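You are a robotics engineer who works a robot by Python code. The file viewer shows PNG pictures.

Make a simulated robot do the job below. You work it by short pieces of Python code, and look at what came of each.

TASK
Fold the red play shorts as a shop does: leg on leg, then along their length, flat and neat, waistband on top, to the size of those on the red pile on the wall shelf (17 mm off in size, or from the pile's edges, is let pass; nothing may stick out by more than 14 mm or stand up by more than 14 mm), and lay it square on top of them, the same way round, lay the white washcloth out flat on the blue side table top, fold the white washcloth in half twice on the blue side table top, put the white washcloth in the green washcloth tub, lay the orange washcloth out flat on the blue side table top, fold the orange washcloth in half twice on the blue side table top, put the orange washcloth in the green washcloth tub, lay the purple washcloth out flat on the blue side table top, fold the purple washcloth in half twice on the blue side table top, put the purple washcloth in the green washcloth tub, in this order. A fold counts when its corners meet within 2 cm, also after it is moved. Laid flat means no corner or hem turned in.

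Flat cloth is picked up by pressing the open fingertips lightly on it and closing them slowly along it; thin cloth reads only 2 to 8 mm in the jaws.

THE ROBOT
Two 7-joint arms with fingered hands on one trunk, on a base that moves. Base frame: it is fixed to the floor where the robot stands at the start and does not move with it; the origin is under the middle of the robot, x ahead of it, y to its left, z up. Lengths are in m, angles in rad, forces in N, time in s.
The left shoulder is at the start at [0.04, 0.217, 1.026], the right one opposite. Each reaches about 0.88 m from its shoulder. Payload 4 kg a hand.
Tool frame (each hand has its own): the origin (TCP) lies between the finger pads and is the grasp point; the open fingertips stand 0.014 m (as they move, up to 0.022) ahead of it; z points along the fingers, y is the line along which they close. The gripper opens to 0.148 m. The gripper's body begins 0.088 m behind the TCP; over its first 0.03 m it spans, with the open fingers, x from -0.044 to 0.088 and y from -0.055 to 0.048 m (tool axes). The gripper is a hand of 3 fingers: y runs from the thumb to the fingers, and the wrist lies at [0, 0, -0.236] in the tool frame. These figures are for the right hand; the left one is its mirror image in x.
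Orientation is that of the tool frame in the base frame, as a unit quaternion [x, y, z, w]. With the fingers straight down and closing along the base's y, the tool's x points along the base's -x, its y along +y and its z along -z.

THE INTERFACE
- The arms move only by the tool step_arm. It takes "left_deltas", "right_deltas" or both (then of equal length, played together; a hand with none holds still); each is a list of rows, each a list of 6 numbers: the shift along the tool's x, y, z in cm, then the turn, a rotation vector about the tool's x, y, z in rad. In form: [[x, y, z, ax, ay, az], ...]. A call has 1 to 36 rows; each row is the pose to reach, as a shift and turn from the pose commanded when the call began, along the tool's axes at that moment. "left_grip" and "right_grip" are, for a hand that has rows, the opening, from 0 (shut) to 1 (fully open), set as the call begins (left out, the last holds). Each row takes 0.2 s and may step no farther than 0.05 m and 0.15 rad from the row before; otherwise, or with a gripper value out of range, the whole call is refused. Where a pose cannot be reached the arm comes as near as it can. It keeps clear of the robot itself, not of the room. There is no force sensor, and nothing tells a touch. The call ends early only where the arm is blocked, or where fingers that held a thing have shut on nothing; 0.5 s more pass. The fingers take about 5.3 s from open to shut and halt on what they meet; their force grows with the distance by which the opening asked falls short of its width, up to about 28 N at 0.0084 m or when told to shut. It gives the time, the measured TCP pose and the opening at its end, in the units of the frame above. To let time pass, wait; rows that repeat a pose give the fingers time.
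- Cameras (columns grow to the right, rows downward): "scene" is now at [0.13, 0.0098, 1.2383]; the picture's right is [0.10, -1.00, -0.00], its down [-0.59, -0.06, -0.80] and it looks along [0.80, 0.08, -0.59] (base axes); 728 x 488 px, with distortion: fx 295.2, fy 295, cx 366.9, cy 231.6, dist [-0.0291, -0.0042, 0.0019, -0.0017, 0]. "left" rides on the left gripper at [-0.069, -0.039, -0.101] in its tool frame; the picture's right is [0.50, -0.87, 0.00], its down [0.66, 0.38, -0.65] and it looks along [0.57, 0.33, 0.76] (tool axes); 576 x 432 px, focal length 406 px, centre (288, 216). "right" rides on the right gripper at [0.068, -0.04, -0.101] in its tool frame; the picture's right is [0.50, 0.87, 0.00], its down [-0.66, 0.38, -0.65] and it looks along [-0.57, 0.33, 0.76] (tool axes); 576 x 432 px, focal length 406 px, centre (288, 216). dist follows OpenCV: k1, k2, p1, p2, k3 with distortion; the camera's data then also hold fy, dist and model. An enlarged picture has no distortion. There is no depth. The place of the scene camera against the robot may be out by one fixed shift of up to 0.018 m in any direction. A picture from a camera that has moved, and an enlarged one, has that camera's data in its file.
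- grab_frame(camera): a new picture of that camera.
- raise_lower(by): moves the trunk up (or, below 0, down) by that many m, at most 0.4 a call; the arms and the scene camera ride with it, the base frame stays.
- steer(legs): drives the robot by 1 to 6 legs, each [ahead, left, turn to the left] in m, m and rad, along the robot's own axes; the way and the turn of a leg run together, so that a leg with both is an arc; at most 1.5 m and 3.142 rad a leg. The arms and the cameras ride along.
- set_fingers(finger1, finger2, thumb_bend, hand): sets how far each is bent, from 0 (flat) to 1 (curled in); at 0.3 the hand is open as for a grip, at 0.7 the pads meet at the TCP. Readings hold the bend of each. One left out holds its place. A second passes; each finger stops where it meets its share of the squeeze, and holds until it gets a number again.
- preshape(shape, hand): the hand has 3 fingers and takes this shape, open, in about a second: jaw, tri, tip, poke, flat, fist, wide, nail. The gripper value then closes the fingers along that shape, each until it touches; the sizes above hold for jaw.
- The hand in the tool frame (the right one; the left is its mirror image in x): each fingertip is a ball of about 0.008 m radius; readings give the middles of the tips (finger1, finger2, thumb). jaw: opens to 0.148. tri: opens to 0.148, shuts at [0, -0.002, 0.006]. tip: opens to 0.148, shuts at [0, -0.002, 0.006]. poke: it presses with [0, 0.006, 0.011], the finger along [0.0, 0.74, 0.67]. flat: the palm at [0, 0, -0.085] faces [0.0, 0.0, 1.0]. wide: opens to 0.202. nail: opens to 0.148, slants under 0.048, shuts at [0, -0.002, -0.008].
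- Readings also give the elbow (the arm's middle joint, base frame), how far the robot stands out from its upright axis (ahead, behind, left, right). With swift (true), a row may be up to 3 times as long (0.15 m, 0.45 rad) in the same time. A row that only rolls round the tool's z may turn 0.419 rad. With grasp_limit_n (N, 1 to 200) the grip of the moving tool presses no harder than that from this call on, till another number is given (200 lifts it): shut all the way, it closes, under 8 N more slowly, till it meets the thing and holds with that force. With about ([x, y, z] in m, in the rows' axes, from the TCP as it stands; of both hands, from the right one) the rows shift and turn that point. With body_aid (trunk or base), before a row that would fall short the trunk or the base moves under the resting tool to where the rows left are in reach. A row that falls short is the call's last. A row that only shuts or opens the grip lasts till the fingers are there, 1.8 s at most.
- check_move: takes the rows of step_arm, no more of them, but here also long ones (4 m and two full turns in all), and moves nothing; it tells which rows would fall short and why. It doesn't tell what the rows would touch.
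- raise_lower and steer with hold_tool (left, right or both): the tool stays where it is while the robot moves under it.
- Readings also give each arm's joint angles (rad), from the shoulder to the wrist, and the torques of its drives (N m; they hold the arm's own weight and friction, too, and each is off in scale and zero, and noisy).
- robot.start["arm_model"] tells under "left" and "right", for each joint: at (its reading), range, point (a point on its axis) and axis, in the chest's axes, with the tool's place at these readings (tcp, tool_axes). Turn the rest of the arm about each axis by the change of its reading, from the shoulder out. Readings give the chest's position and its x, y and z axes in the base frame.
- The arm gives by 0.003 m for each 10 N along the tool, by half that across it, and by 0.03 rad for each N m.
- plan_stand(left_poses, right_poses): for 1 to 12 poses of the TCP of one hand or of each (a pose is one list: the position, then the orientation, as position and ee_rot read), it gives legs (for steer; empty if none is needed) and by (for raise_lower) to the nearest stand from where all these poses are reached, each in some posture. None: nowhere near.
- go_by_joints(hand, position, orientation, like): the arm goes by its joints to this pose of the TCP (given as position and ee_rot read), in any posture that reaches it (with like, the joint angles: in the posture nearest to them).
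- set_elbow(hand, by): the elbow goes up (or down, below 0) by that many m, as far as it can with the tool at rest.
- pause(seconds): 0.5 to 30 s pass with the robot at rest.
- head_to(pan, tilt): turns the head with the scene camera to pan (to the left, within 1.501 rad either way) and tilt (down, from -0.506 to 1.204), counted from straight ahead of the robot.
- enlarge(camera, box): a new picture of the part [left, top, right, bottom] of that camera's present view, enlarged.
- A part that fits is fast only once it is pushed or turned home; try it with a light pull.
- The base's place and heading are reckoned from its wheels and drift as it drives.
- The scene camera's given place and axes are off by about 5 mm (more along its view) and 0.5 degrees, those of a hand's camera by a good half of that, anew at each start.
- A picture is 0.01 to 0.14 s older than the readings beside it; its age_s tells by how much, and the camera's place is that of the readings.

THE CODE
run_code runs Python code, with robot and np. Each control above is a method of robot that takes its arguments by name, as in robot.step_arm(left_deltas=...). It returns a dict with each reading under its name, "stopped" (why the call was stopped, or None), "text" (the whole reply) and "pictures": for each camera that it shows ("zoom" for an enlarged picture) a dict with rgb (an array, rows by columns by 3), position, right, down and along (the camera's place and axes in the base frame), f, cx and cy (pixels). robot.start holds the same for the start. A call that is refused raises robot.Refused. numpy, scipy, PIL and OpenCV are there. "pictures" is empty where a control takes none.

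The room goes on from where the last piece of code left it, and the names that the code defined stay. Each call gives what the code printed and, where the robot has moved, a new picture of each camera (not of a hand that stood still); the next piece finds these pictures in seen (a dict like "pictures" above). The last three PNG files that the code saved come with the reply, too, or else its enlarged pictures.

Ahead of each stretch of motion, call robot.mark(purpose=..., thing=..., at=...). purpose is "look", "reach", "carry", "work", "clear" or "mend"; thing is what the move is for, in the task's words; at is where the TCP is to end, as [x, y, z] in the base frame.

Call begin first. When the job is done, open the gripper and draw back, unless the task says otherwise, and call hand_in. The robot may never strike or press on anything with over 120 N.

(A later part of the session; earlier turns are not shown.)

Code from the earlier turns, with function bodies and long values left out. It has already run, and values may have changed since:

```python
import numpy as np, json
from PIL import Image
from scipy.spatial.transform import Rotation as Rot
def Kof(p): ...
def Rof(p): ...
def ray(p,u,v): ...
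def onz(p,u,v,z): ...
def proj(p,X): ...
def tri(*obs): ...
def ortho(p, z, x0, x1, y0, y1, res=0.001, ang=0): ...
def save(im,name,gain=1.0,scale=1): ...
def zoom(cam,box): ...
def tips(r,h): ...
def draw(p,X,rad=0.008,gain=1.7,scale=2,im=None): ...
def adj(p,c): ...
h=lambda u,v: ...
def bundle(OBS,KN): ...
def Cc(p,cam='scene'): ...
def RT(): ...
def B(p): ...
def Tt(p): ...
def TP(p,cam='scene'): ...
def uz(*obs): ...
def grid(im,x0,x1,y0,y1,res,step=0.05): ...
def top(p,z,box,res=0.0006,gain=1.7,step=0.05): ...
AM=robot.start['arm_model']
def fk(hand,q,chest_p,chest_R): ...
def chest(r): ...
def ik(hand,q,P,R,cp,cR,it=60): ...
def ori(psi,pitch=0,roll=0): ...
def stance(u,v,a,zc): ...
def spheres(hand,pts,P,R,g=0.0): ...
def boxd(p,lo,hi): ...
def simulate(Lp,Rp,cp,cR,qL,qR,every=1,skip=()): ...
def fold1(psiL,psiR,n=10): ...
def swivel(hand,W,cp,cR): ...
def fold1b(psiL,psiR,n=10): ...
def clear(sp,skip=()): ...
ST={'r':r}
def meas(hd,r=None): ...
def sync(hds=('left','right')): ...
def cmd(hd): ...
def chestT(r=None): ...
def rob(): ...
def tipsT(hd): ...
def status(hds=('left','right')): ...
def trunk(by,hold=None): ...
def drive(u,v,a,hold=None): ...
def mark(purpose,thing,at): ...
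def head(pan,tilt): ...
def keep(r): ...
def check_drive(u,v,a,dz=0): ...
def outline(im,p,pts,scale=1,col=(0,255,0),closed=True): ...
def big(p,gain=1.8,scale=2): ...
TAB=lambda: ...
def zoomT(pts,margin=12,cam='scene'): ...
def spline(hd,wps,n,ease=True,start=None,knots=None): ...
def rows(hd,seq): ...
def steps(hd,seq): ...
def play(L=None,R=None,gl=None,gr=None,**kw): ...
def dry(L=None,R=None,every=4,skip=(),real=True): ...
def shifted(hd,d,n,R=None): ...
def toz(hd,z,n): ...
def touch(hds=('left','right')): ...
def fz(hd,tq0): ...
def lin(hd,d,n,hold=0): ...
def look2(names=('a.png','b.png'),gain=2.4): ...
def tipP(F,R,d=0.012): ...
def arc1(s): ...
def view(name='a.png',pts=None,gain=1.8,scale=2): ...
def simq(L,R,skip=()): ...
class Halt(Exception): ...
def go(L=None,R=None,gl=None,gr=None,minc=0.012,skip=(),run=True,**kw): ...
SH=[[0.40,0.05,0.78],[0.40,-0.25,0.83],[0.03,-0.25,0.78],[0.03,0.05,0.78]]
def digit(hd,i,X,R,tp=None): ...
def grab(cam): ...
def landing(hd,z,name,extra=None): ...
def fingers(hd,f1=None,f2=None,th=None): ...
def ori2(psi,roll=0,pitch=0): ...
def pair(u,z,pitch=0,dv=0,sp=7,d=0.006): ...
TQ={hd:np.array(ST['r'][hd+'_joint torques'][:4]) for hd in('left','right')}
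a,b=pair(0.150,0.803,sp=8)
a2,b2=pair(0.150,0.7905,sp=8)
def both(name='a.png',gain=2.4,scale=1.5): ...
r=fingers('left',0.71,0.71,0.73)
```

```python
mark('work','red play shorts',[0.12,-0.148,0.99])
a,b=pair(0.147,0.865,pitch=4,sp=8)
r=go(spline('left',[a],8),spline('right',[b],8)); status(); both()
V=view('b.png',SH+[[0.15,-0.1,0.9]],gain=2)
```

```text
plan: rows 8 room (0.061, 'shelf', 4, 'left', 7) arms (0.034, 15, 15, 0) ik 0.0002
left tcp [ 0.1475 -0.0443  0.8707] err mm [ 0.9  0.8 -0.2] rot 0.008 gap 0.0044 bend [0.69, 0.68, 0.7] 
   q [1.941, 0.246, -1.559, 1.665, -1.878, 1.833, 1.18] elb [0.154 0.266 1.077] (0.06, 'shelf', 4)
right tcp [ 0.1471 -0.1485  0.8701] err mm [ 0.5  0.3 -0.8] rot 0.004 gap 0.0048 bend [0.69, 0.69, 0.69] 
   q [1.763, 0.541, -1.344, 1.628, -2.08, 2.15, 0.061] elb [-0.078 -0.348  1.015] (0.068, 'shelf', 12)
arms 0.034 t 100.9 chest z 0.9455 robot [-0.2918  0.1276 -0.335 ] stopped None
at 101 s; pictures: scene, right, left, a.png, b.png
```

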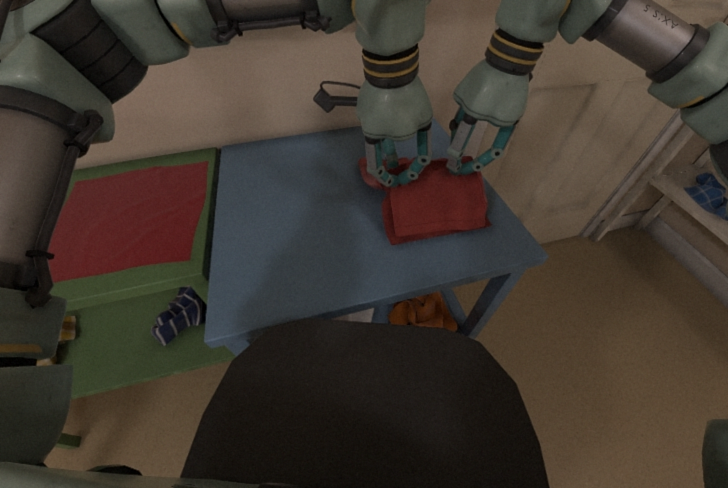

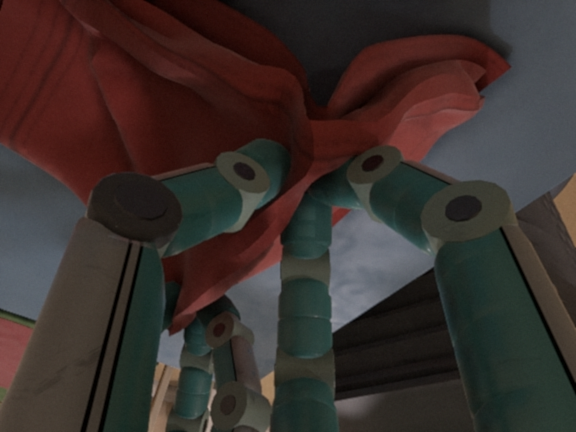

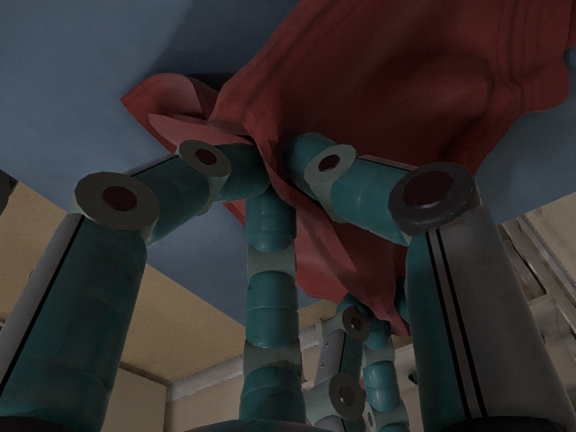

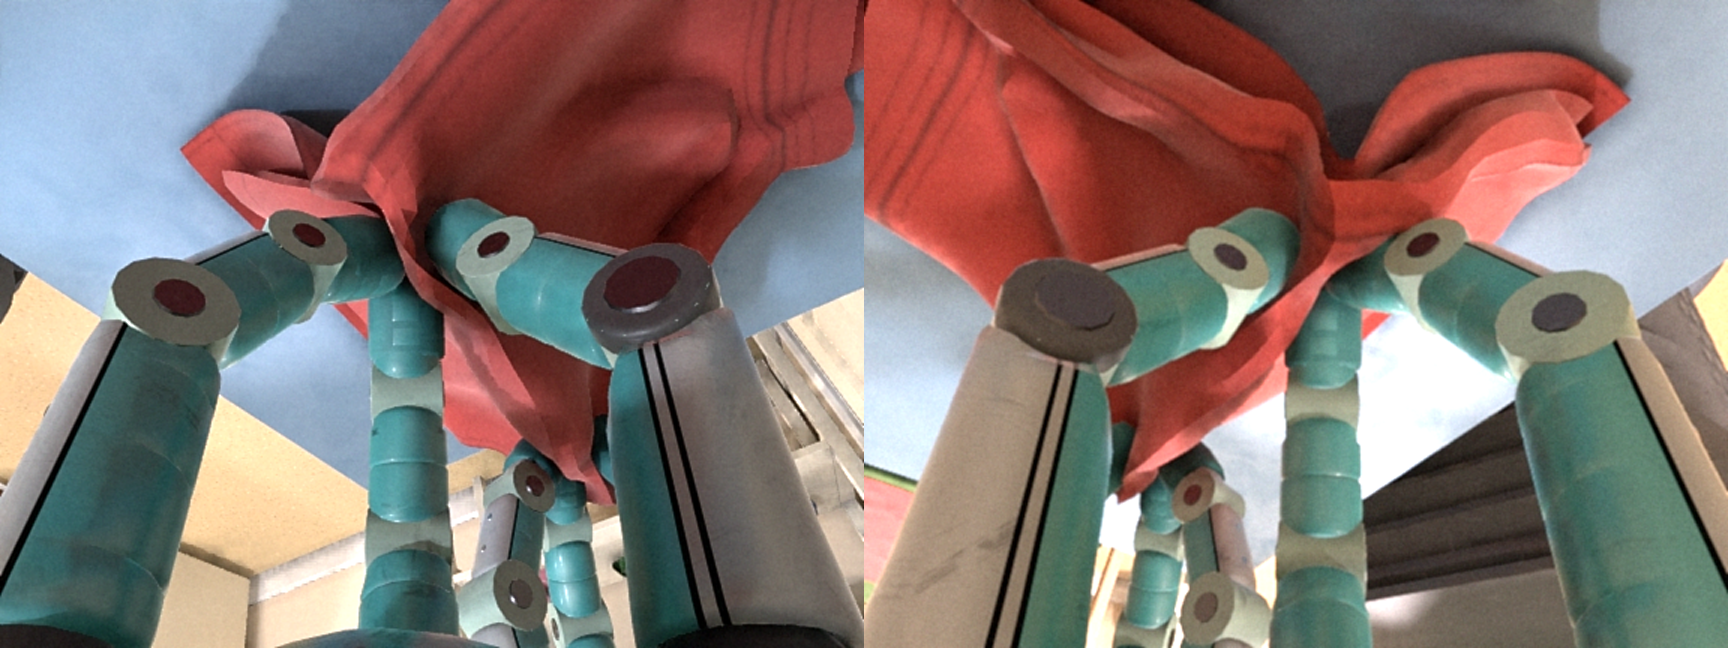

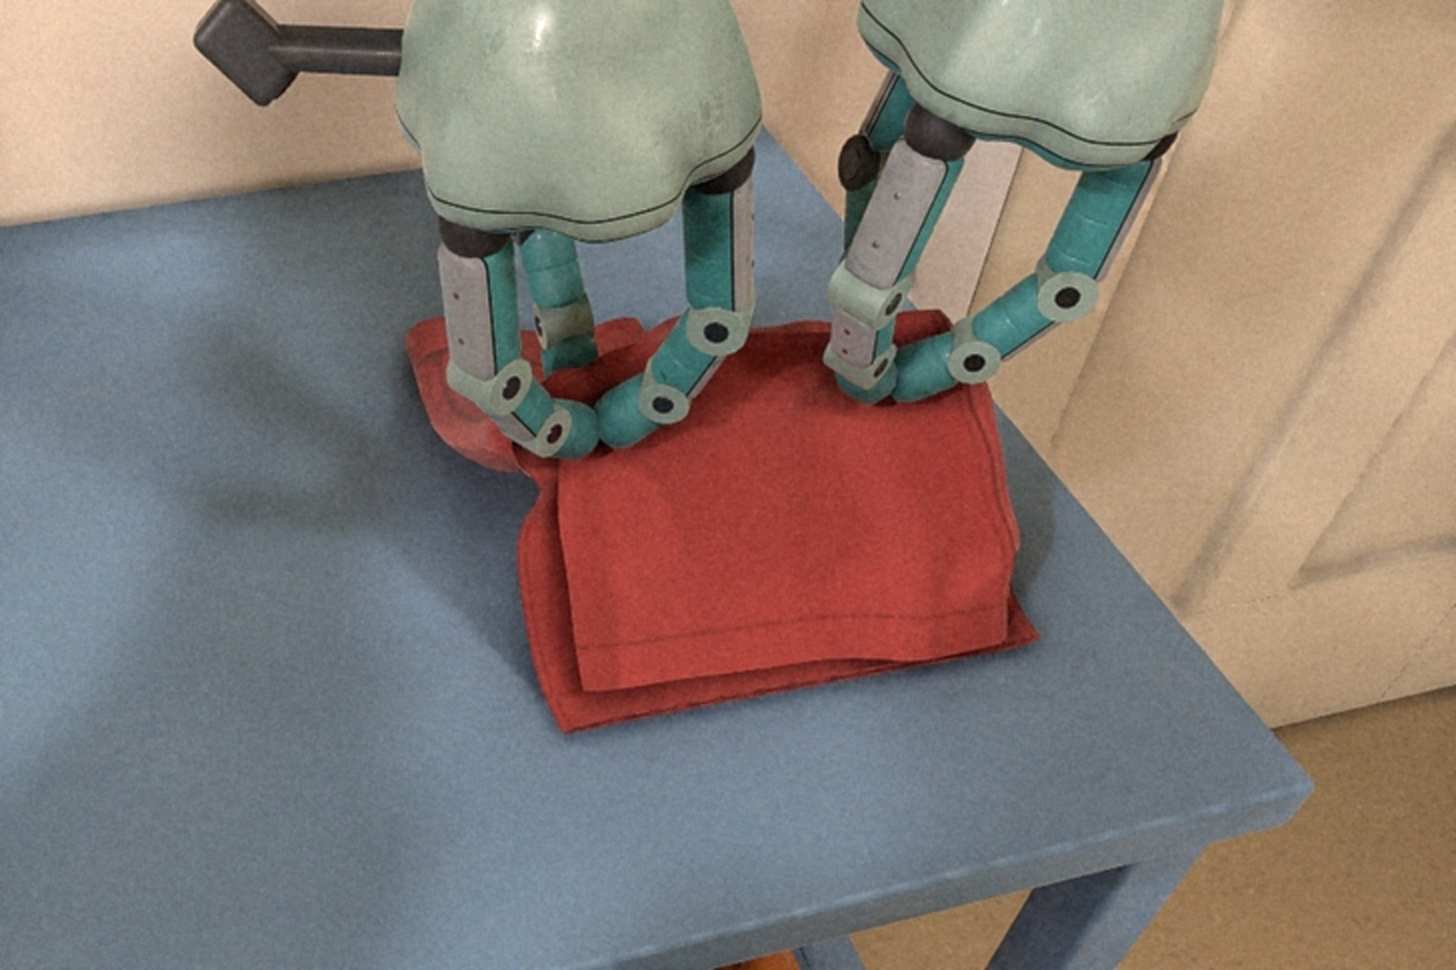

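```python
mark('carry','red play shorts',[0.25,0.08,1.235])
w=[pair(0.145,0.96,pitch=20,dv=0.0,sp=8),pair(0.14,1.03,pitch=52,dv=0.04,sp=8)]
r=go(spline('left',[x[0] for x in w],16,knots=[0.5,1]),spline('right',[x[1] for x in w],16,knots=[0.5,1])); status()
V=view('a.png',SH+[[0.15,-0.1,1.08],[0.15,0.1,1.08]],gain=2); both('b.png')
print(check_drive(*rob(),dz=0.385))
```

```text
plan: rows 16 room (0.05, 'shelf', 4, 'left', 3) arms (0.034, 15, 15, 0) ik 0.0002
left tcp [ 0.1365 -0.0048  1.0338] err mm [1.1 0.4 0.1] rot 0.007 gap 0.0042 bend [0.69, 0.68, 0.7] 
   q [2.468, 0.204, -1.667, 2.037, -2.236, 1.963, 1.393] elb [0.046 0.288 1.23 ] (0.128, 'shelf', 18)
right tcp [ 0.1358 -0.1093  1.0334] err mm [ 0.5 -0.5 -0.3] rot 0.006 gap 0.0044 bend [0.69, 0.69, 0.69] 
   q [1.85, 0.658, -1.011, 2.164, -2.384, 1.916, 0.503] elb [-0.123 -0.375  1.046] (0.13, 'shelf', 18)
arms 0.035 t 104.5 chest z 0.9458 robot [-0.2918  0.1276 -0.335 ] stopped None
(0.082, 'shelf', 17, 'left', np.float64(0.36))
at 105 s; pictures: scene, right, left, a.png, b.png
```

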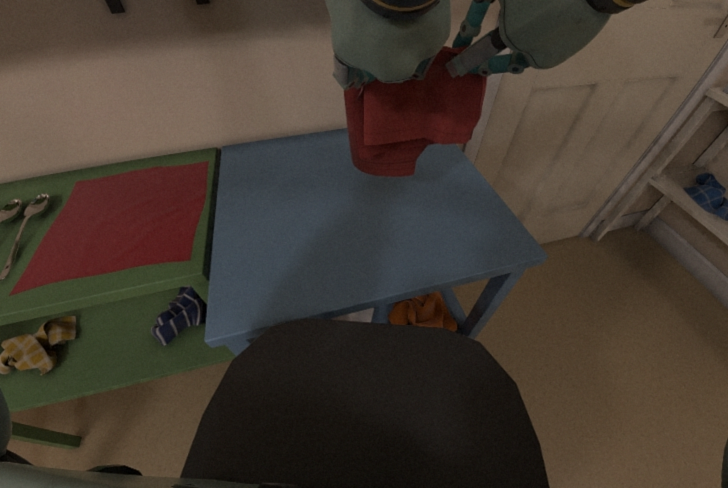

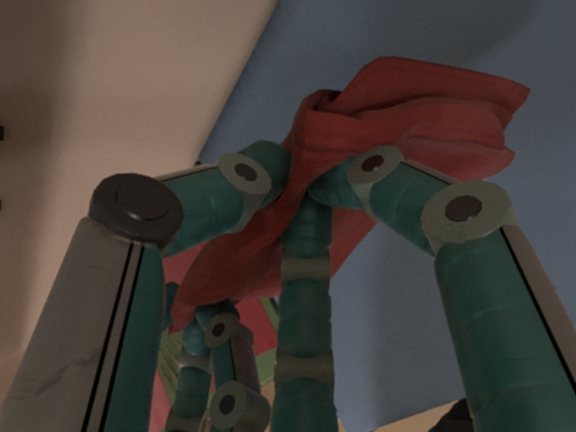

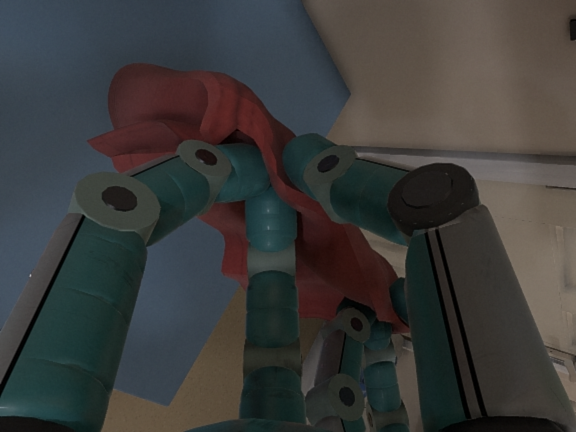

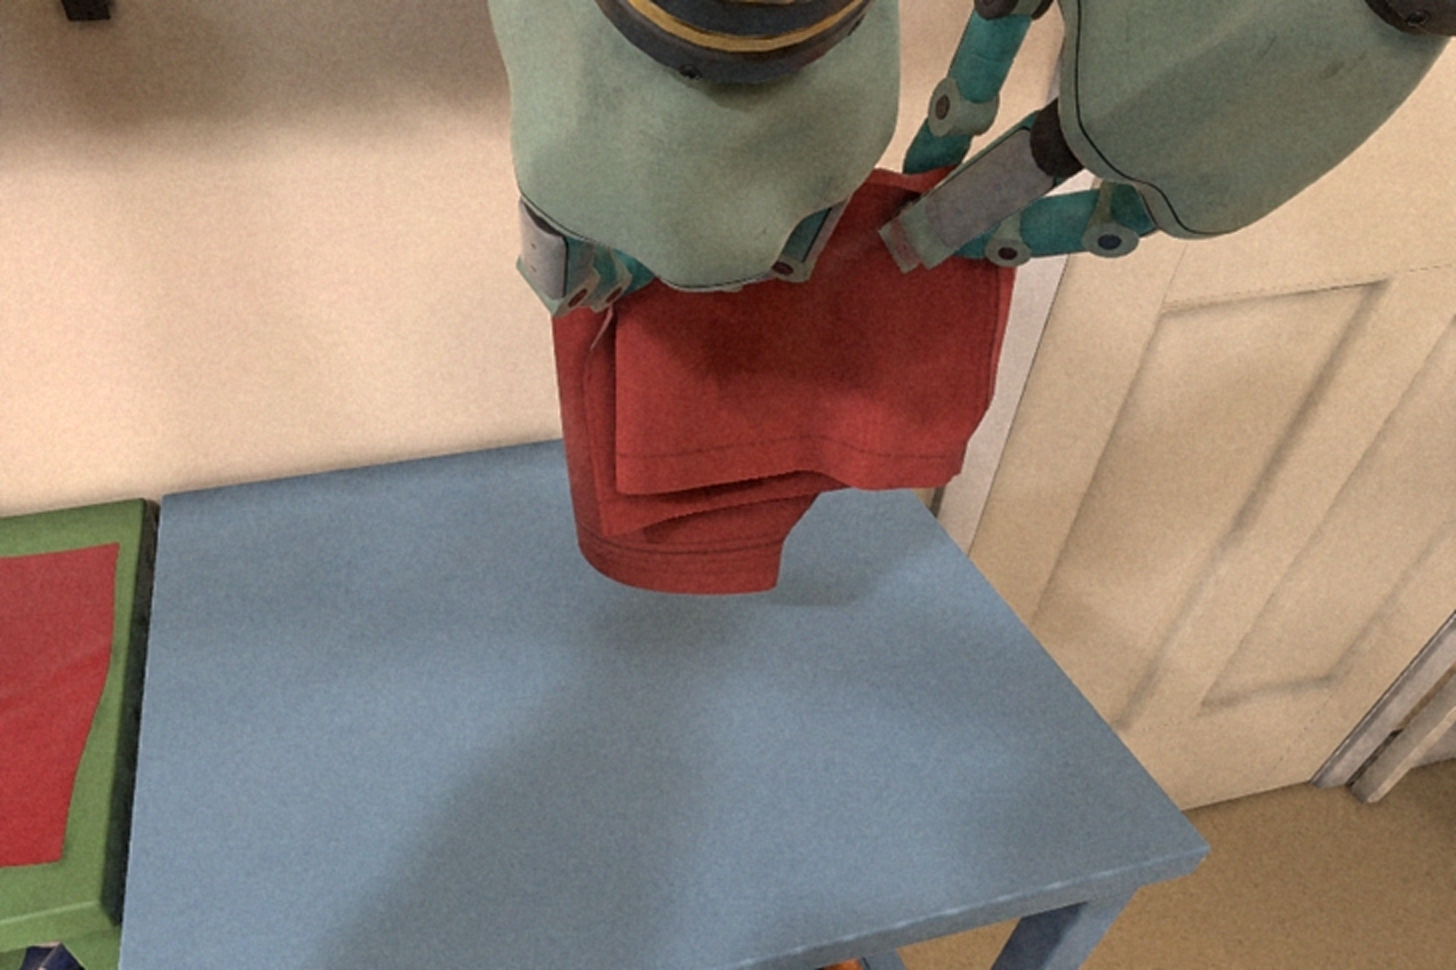

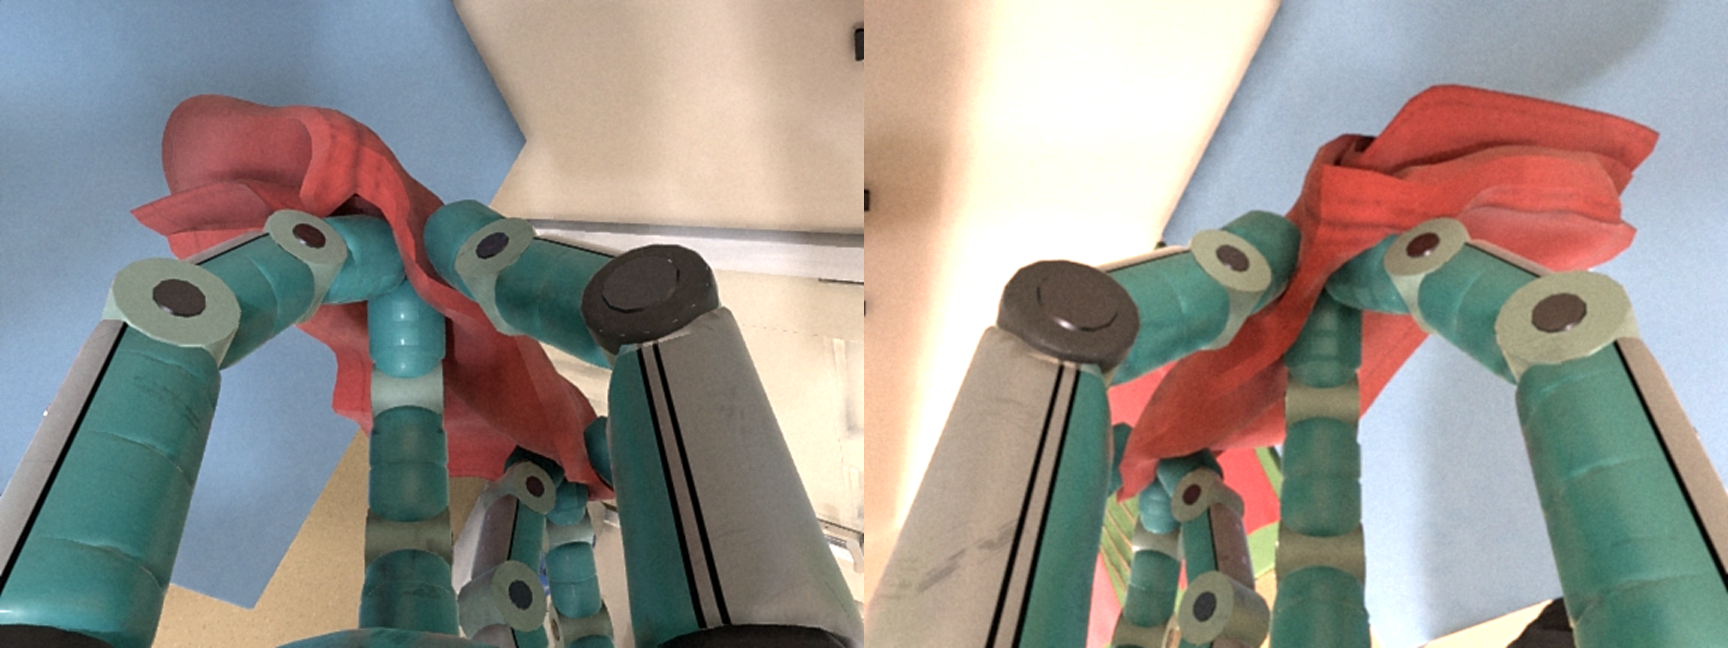

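```python
Lq=TP(grab('left'),'left'); Rq=TP(grab('right'),'right'); k=lambda u,v:((u+.5)/1.5-.5,(v+.5)/1.5-.5)
print('low inner',tri((V,*h(607,535)),(Lq,*k(132,211))))
print('top inner',tri((V,*h(618,492)),(Lq,*k(175,255))))
print('top outer',tri((V,*h(962,472)),(Rq,*k(772,233))),tri((V,*h(962,472)),(Lq,*k(335,410))))
for t in[(0.06,),(0.08,),(0.10,),(0.12,),(0.14,),(0.16,)]:
    f=lambda p,u,v:(lambda o,d:o+d*(t[0]-o[0])/d[0])(*ray(p,u,v))
    print(t,'waistR',f(V,*h(776,588)),'waistL',f(V,*h(580,545)),'low outer',f(Rq,*k(794,133)),'fold L',f(V,*h(553,320)))
print('waist fold',tri((V,*h(590,565)),(Lq,*k(175,110))))
print('crotch',tri((V,*h(555,315)),(Lq,*k(305,205))))
```

```text
low inner (array([0.1386, 0.0114, 0.9119]), [0.0008, 0.0008])
top inner (array([0.1303, 0.0053, 0.9386]), [0.0026, 0.0026])
top outer (array([ 0.1192, -0.1379,  0.931 ]), [0.0018, 0.0018]) (array([ 0.1265, -0.1303,  0.9144]), [0.0178, 0.0178])
(0.06,) waistR [ 0.06   -0.0328  0.9351] waistL [0.06   0.0385 0.9669] low outer [ 0.06   -0.2091  1.2329] fold L [0.06   0.043  1.0387]
(0.08,) waistR [ 0.08   -0.0426  0.9178] waistL [0.08   0.0344 0.9522] low outer [ 0.08  -0.196  1.156] fold L [0.08   0.0393 1.0298]
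(0.1,) waistR [ 0.1    -0.0525  0.9006] waistL [0.1    0.0303 0.9376] low outer [ 0.1    -0.1828  1.0792] fold L [0.1    0.0356 1.021 ]
(0.12,) waistR [ 0.12   -0.0623  0.8833] waistL [0.12   0.0262 0.9229] low outer [ 0.12   -0.1697  1.0024] fold L [0.12   0.0319 1.0121]
(0.14,) waistR [ 0.14   -0.0722  0.8661] waistL [0.14   0.0222 0.9082] low outer [ 0.14   -0.1565  0.9256] fold L [0.14   0.0281 1.0032]
(0.16,) waistR [ 0.16   -0.082   0.8488] waistL [0.16   0.0181 0.8936] low outer [ 0.16   -0.1434  0.8488] fold L [0.16   0.0244 0.9944]
waist fold (array([0.1986, 0.0065, 0.8519]), [0.0011, 0.0011])
crotch (array([0.1415, 0.0211, 1.0076]), [0.0068, 0.0068])
at 105 s; pictures: none, as the robot has not moved
```

```python
trunk(0.385); head(0.25,0.55); status()
PILE=[[0.248,0.222,1.214],[0.425,0.222,1.214],[0.425,0.03,1.214],[0.248,0.03,1.214]]
SHELF=[[0.2315,0.247,1.19],[0.45,0.247,1.19],[0.45,-0.248,1.19],[0.2315,-0.248,1.19]]
def viewo(name,pts,polys,gain=1.8,margin=12):
    z=TP(zoomT(pts,margin)); im=big(z,gain)
    for pl in polys: im=outline(im,z,pl,2)
    Image.fromarray(im).save(name); return z
V=viewo('a.png',PILE+[[0.23,0.3,1.17],[0.23,-0.05,1.17],[0.45,0.1,1.3]],[PILE,SHELF])
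```

```text
left tcp [ 0.1367 -0.0048  1.4182] err mm [-0.5  0.8  0.6] rot 0.000 gap 0.0042 bend [0.69, 0.68, 0.7] 
   q [2.466, 0.204, -1.658, 2.039, -2.239, 1.974, 1.388] elb [0.048 0.287 1.613] (0.162, 'tub', 17)
right tcp [ 0.1356 -0.109   1.4177] err mm [-0.3  0.3  0.7] rot 0.000 gap 0.0044 bend [0.69, 0.69, 0.69] 
   q [1.85, 0.654, -1.004, 2.168, -2.386, 1.927, 0.503] elb [-0.121 -0.375  1.43 ] (0.162, 'tub', 17)
arms 0.035 t 111.7 chest z 1.3298 robot [-0.2918  0.1276 -0.335 ] stopped None
at 112 s; pictures: scene, right, left, a.png
```

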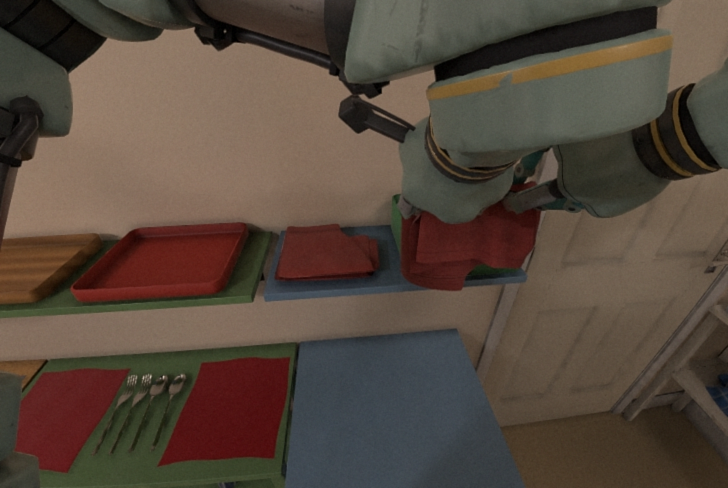

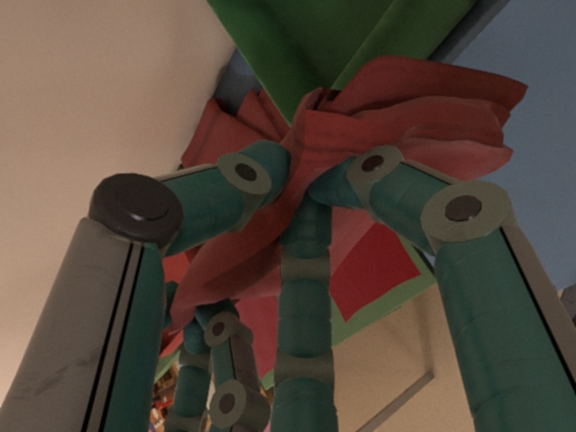

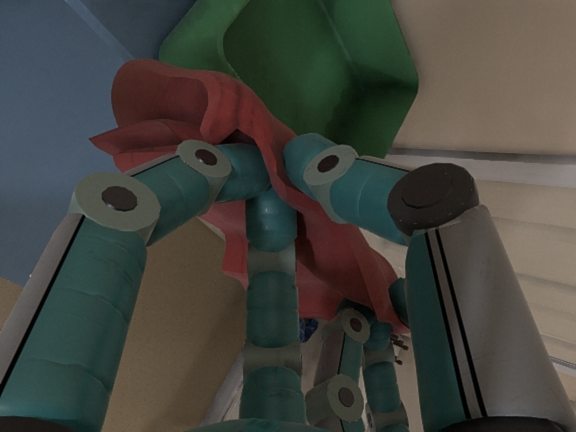

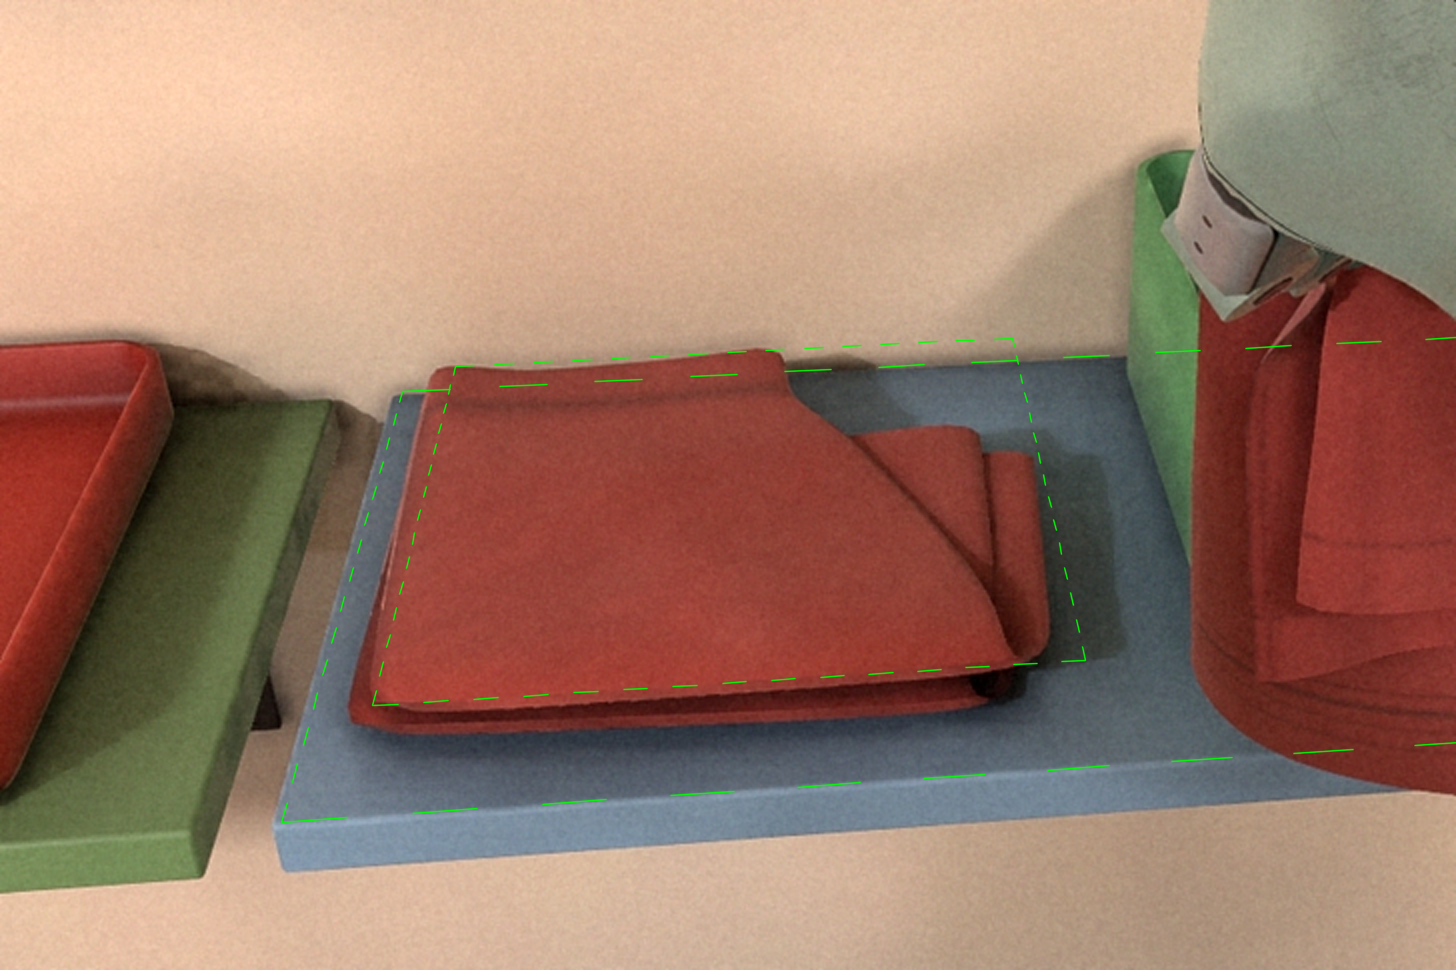

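```python
Image.fromarray(top(V,1.211,(0.2,0.47,0.0,0.27),0.0004)).save('b.png'); VP=V
DV=0.235
w=[pair(0.19,1.435,pitch=60,dv=0.19,sp=8),pair(0.28,1.432,pitch=66,dv=0.231,sp=8),pair(0.39,1.42,pitch=72,dv=DV,sp=8)]
kn=[0.42,0.7,1]
r=go(spline('left',[x[0] for x in w],24,knots=kn),spline('right',[x[1] for x in w],24,knots=kn)); status()
PILE=[[0.254,0.227,1.212],[0.425,0.227,1.212],[0.425,0.033,1.212],[0.254,0.033,1.212]]
V=viewo('a.png',PILE+[[0.23,0.3,1.17],[0.23,-0.05,1.17],[0.40,0.1,1.45]],[PILE]); both('c.png')
```

```text
plan: rows 24 room (0.057, 'wall', 17, 'left', 23) arms (0.034, 15, 15, 0) ik 0.0002
left tcp [0.3822 0.1915 1.4226] err mm [-2.2  1.6  0.8] rot 0.007 gap 0.0042 bend [0.69, 0.68, 0.7] 
   q [2.302, 0.852, -1.96, 2.068, -2.801, 1.546, 1.134] elb [0.094 0.499 1.496] (0.059, 'wall', 17)
right tcp [0.3826 0.0877 1.4232] err mm [-1.7  1.5  1.4] rot 0.005 gap 0.0042 bend [0.69, 0.69, 0.69] 
   q [1.906, 0.017, -1.491, 1.431, -2.716, 1.223, 0.932] elb [ 0.008 -0.177  1.454] (0.059, 'wall', 17)
arms 0.035 t 117.8 chest z 1.3301 robot [-0.2918  0.1276 -0.335 ] stopped None
at 118 s; pictures: scene, right, left, b.png, a.png, c.png
```

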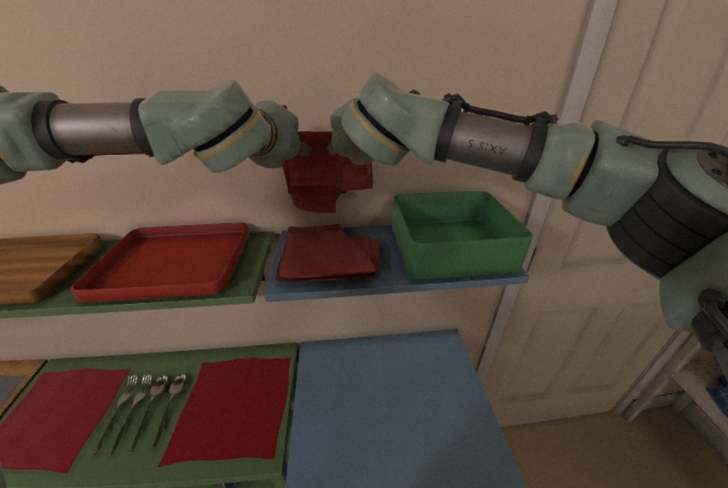

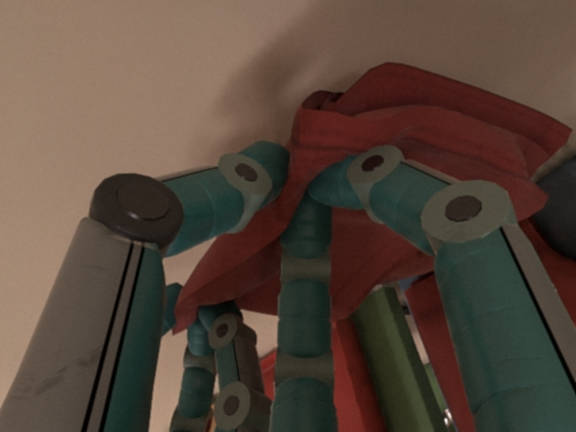

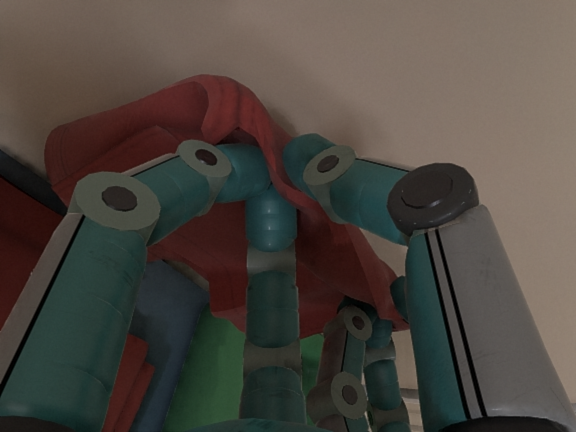

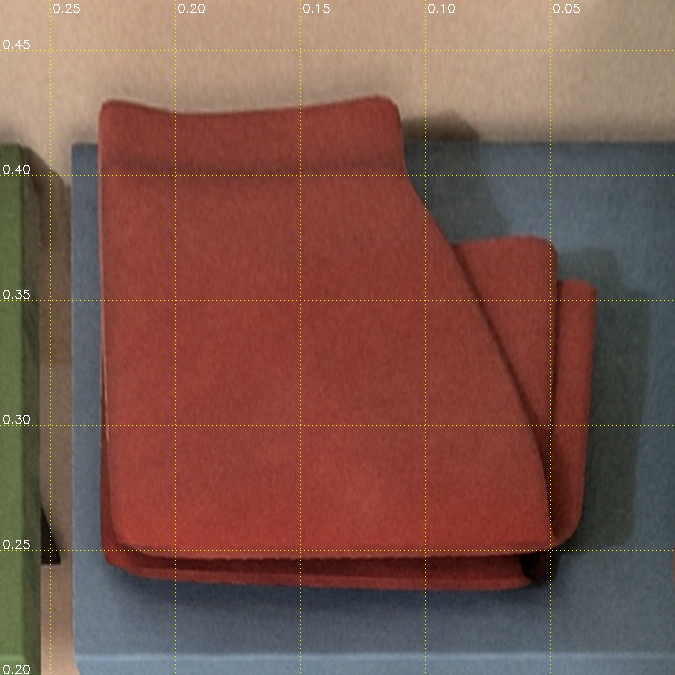

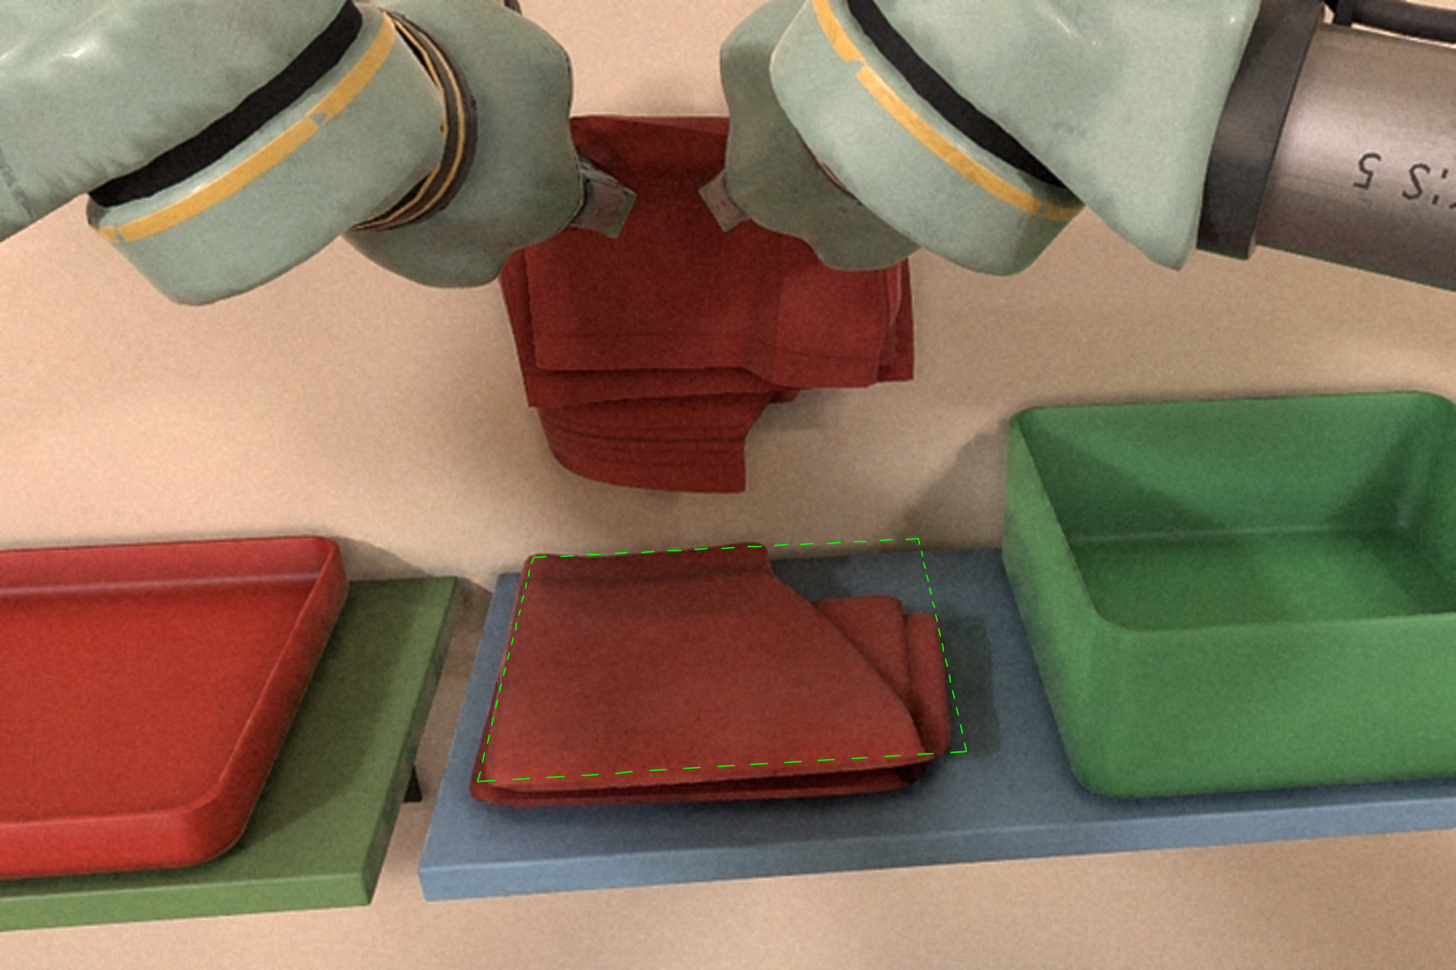

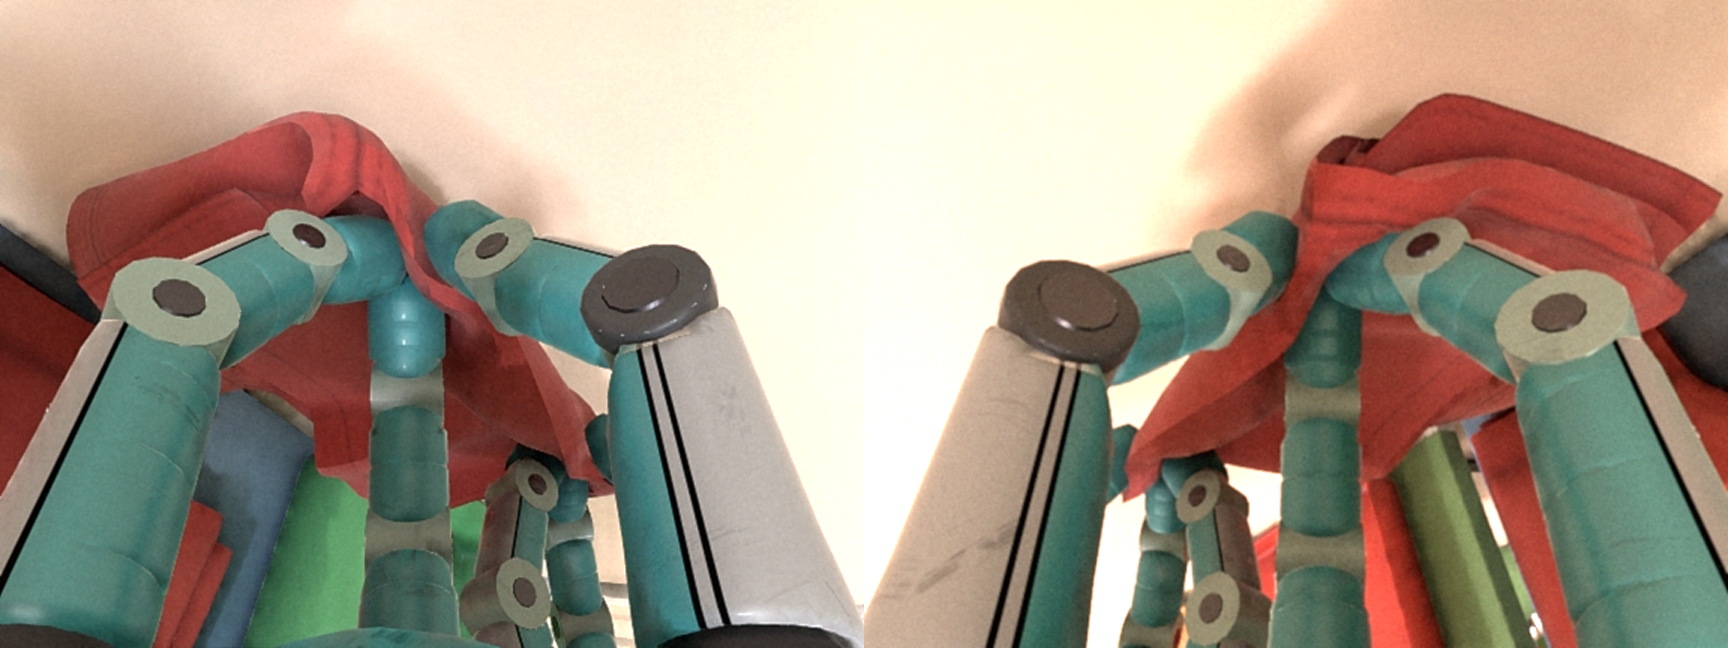

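```python
Lq=TP(grab('left'),'left'); Rq=TP(grab('right'),'right')
print('waist outer',tri((V,*h(745,491)),(Lq,*k(318,470))))
print('waist fold',tri((V,*h(552,458)),(Lq,*k(68,240))))
print('low outer',tri((V,*h(913,379)),(Rq,*k(857,195))))
print('top outer',tri((V,*h(878,385)),(Rq,*k(820,297))))
print('low inner',[(lambda o,d:o+d*(uu-o[0])/d[0])(*ray(V,*h(528,405))) for uu in(0.39,0.41)],'top inner',[(lambda o,d:o+d*(uu-o[0])/d[0])(*ray(V,*h(538,368))) for uu in(0.38,0.40)])
path=[(0.392,1.385,72),(0.38,1.345,72),(0.368,1.318,72),(0.34,1.30,72),(0.305,1.27,72),(0.28,1.245,72)]
w=[pair(u,z,pitch=p,dv=DV,sp=8) for u,z,p in path]
Lp=spline('left',[x[0] for x in w],24);Rp=spline('right',[x[1] for x in w],24)
go(Lp,Rp,run=False,minc=-1)
```

```text
waist outer (array([0.3756, 0.1044, 1.2937]), [0.0246, 0.0246])
waist fold (array([0.4246, 0.2084, 1.268 ]), [0.002, 0.002])
low outer (array([0.4037, 0.0401, 1.31  ]), [0.0013, 0.0013])
top outer (array([0.3807, 0.0589, 1.3185]), [0.0021, 0.0021])
low inner [array([0.39  , 0.211 , 1.3104]), array([0.41  , 0.2148, 1.3014])] top inner [array([0.38  , 0.2025, 1.3318]), array([0.4   , 0.2061, 1.3234])]
plan: rows 24 room (0.034, 'shelf', 17, 'left', 23) arms (0.008, 12, 12, 23) ik 0.1252
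Traceback (most recent call last):
  File "code56", line 11, in <module>
    go(Lp,Rp,run=False,minc=-1)
    ~~^^^^^^^^^^^^^^^^^^^^^^^^^
  File "code35", line 24, in go
    if 'fall short' in t: raise Halt('\n'.join(l for l in t.split('\n') if 'short' in l))
                          ^^^^^^^^^^^^^^^^^^^^^^^^^^^^^^^^^^^^^^^^^^^^^^^^^^^^^^^^^^^^^^^
Halt: left hand would fall short: row 9, 10, 11, 12, 13, 14, 15, 16, 17, 18, 19, 20, 21, 22, 23, 24 (row 9: joint 3, 5 at its end (1 is at the shoulder); short by 0.012 m and 0.017 rad; the last pose is in reach with the trunk moved by -0.1 m; with body_aid the robot looks for a place from which the rows are in reach)
right hand would fall short: row 14, 15, 16, 17, 18, 19, 20, 21, 22, 23, 24 (row 14: joint 5 at its end (1 is at the shoulder); short by 0.005 m and 0.0 rad; another posture of the arm reaches the last pose; with body_aid the robot looks for a place from which the rows are in reach)
at 118 s; pictures: scene
```

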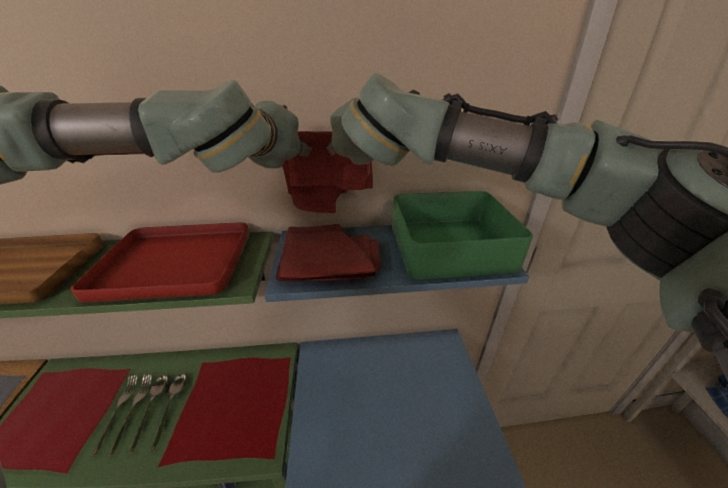

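```python
def ik2(hand,q,P,R,cp,cR,it=80,w=0.5):
    """IK that keeps off joint limits through the null space"""
    q=np.array(q,float); lo,hi=np.array(AM[hand]['range']).T
    for n in range(it):
        p,Rt,pts,axs=fk(hand,q,cp,cR)
        e=np.r_[P-p,0.3*Rot.from_matrix(R@Rt.T).as_rotvec()]
        J=np.vstack([np.cross(axs,p-pts).T,0.3*axs.T]); Jp=J.T@np.linalg.inv(J@J.T+1e-5*np.eye(6))
        g=np.maximum(0,lo+0.35-q)-np.maximum(0,q-hi+0.35)
        dq=Jp@e+(np.eye(7)-Jp@J)@(w*g)
        if np.linalg.norm(e)<2e-4 and np.abs(dq).max()<2e-3: break
        q=np.clip(q+dq*min(1,0.2/np.abs(dq).max()),lo,hi)
    return q,np.linalg.norm(e),pts,float(np.min(np.minimum(q-lo,hi-q))),int(np.argmin(np.minimum(q-lo,hi-q)))+1
cp0,cR0=chestT()
for dz in(0,-0.08,-0.14,-0.2):
  for pe in(72,62,52):
    path=[(0.39,1.42,72),(0.392,1.385,72),(0.38,1.345,72),(0.368,1.318,72),(0.34,1.30,(72*2+pe)/3),(0.305,1.27,(72+2*pe)/3),(0.28,1.245,pe),(0.22,1.26,pe)]
    out=''
    for j,hd in enumerate(('left','right')):
        q=ST['r'][hd+'_joint angles']; ms=[]
        for u,z,p in path:
            q,e,pts,m,jn=ik2(hd,q,*pair(u,z,pitch=p,dv=DV,sp=8)[j],cp0+[0,0,dz],cR0); ms.append('%.2f(%d)'%(m if e<1e-3 else -e,jn))
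        out+=' '+hd[0]+': '+' '.join(ms)
    print(dz,pe,out)
```

```text
0 72  l: 0.16(5) 0.05(5) -0.03(5) -0.07(5) -0.10(5) -0.12(3) -0.10(3) -0.13(3) r: 0.33(5) 0.31(5) 0.16(5) 0.05(5) -0.02(5) -0.06(5) -0.10(5) -0.10(5)
0 62  l: 0.16(5) 0.05(5) -0.03(5) -0.07(5) -0.06(5) -0.07(5) -0.07(4) -0.09(4) r: 0.33(5) 0.31(5) 0.16(5) 0.05(5) 0.07(5) 0.05(5) 0.05(5) 0.03(5)
0 52  l: 0.16(5) 0.05(5) -0.03(5) -0.07(5) -0.02(5) 0.04(5) 0.10(4) -0.04(4) r: 0.33(5) 0.31(5) 0.16(5) 0.05(5) 0.21(5) 0.31(5) 0.35(2) 0.40(2)
-0.08 72  l: 0.33(5) 0.30(5) 0.17(5) 0.08(5) 0.01(5) -0.04(5) -0.07(4) -0.09(4) r: 0.36(5) 0.33(5) 0.33(5) 0.31(5) 0.22(5) 0.06(5) -0.01(5) -0.01(5)
-0.08 62  l: 0.33(5) 0.30(5) 0.17(5) 0.08(5) 0.12(5) 0.12(5) 0.08(4) -0.04(4) r: 0.36(5) 0.33(5) 0.33(5) 0.31(5) 0.34(5) 0.31(5) 0.31(5) 0.31(5)
-0.08 52  l: 0.33(5) 0.30(5) 0.17(5) 0.08(5) 0.23(5) 0.23(4) 0.20(4) 0.05(4) r: 0.36(5) 0.33(5) 0.33(5) 0.31(5) 0.40(2) 0.42(2) 0.43(2) 0.49(2)
-0.14 72  l: 0.41(5) 0.33(5) 0.32(5) 0.27(5) 0.21(5) 0.12(5) 0.04(5) -0.04(4) r: 0.32(2) 0.35(2) 0.33(5) 0.33(5) 0.32(5) 0.28(5) 0.16(5) 0.19(5)
-0.14 62  l: 0.41(5) 0.33(5) 0.32(5) 0.27(5) 0.32(5) 0.26(4) 0.18(4) 0.05(4) r: 0.32(2) 0.35(2) 0.33(5) 0.33(5) 0.35(5) 0.34(5) 0.35(5) 0.37(5)
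-0.14 52  l: 0.41(5) 0.33(5) 0.32(5) 0.27(5) 0.35(3) 0.34(1) 0.31(4) 0.19(4) r: 0.32(2) 0.35(2) 0.33(5) 0.33(5) 0.45(5) 0.50(2) 0.51(2) 0.57(2)
-0.2 72  l: 0.43(1) 0.46(5) 0.37(5) 0.33(5) 0.33(5) 0.28(5) 0.17(4) 0.06(4) r: 0.22(2) 0.28(2) 0.36(2) 0.41(5) 0.34(5) 0.33(5) 0.32(5) 0.35(5)
-0.2 62  l: 0.43(1) 0.46(5) 0.37(5) 0.33(5) 0.37(5) 0.39(4) 0.31(4) 0.20(4) r: 0.22(2) 0.28(2) 0.36(2) 0.41(5) 0.42(5) 0.42(5) 0.43(5) 0.45(5)
-0.2 52  l: 0.43(1) 0.46(5) 0.37(5) 0.33(5) 0.43(1) 0.41(1) 0.41(1) 0.33(1) r: 0.22(2) 0.28(2) 0.36(2) 0.41(5) 0.44(2) 0.47(2) 0.49(2) 0.55(2)
at 118 s; pictures: none, as the robot has not moved
```

```python
trunk(-0.13,'both'); trunk(-0.03); status()
path=[(0.386,1.355,72),(0.374,1.326,72)]
w=[pair(u,z,pitch=p,dv=DV,sp=8) for u,z,p in path]
r=go(spline('left',[x[0] for x in w],9),spline('right',[x[1] for x in w],9)); status()
V=viewo('a.png',PILE+[[0.23,0.28,1.17],[0.23,-0.02,1.17],[0.40,0.1,1.38]],[PILE]); both('c.png')
```

```text
left tcp [0.3814 0.1917 1.3937] err mm [0. 0. 0.] rot 0.000 gap 0.0042 bend [0.69, 0.68, 0.7] 
   q [2.482, 0.754, -1.88, 1.766, -2.485, 1.51, 0.846] elb [0.065 0.48  1.39 ] (0.06, 'wall', 17)
right tcp [0.3822 0.0884 1.3943] err mm [0. 0. 0.] rot 0.000 gap 0.0042 bend [0.69, 0.69, 0.69] 
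   q [2.105, -0.07, -1.377, 1.084, -2.4, 1.21, 0.609] elb [-0.016 -0.135  1.36 ] (0.059, 'wall', 17)
arms 0.034 t 122.0 chest z 1.1692 robot [-0.2918  0.1276 -0.335 ] stopped None
plan: rows 9 room (0.059, 'wall', 17, 'right', 0) arms (0.034, 15, 15, 0) ik 0.0002
left tcp [0.3692 0.1899 1.3264] err mm [ 0.8  0.  -1.4] rot 0.003 gap 0.004 bend [0.69, 0.68, 0.7] 
   q [2.416, 0.812, -1.913, 1.977, -2.641, 1.562, 1.002] elb [0.076 0.493 1.366] (0.072, 'wall', 17)
right tcp [0.3687 0.0861 1.3265] err mm [ 0.4 -0.1 -1.3] rot 0.004 gap 0.0042 bend [0.69, 0.69, 0.69] 
   q [2.021, 0.012, -1.445, 1.363, -2.578, 1.253, 0.833] elb [-0.008 -0.169  1.333] (0.064, 'tub', 15)
arms 0.034 t 125.2 chest z 1.1693 robot [-0.2918  0.1276 -0.335 ] stopped None
at 128 s; pictures: scene, right, left, a.png, c.png
```

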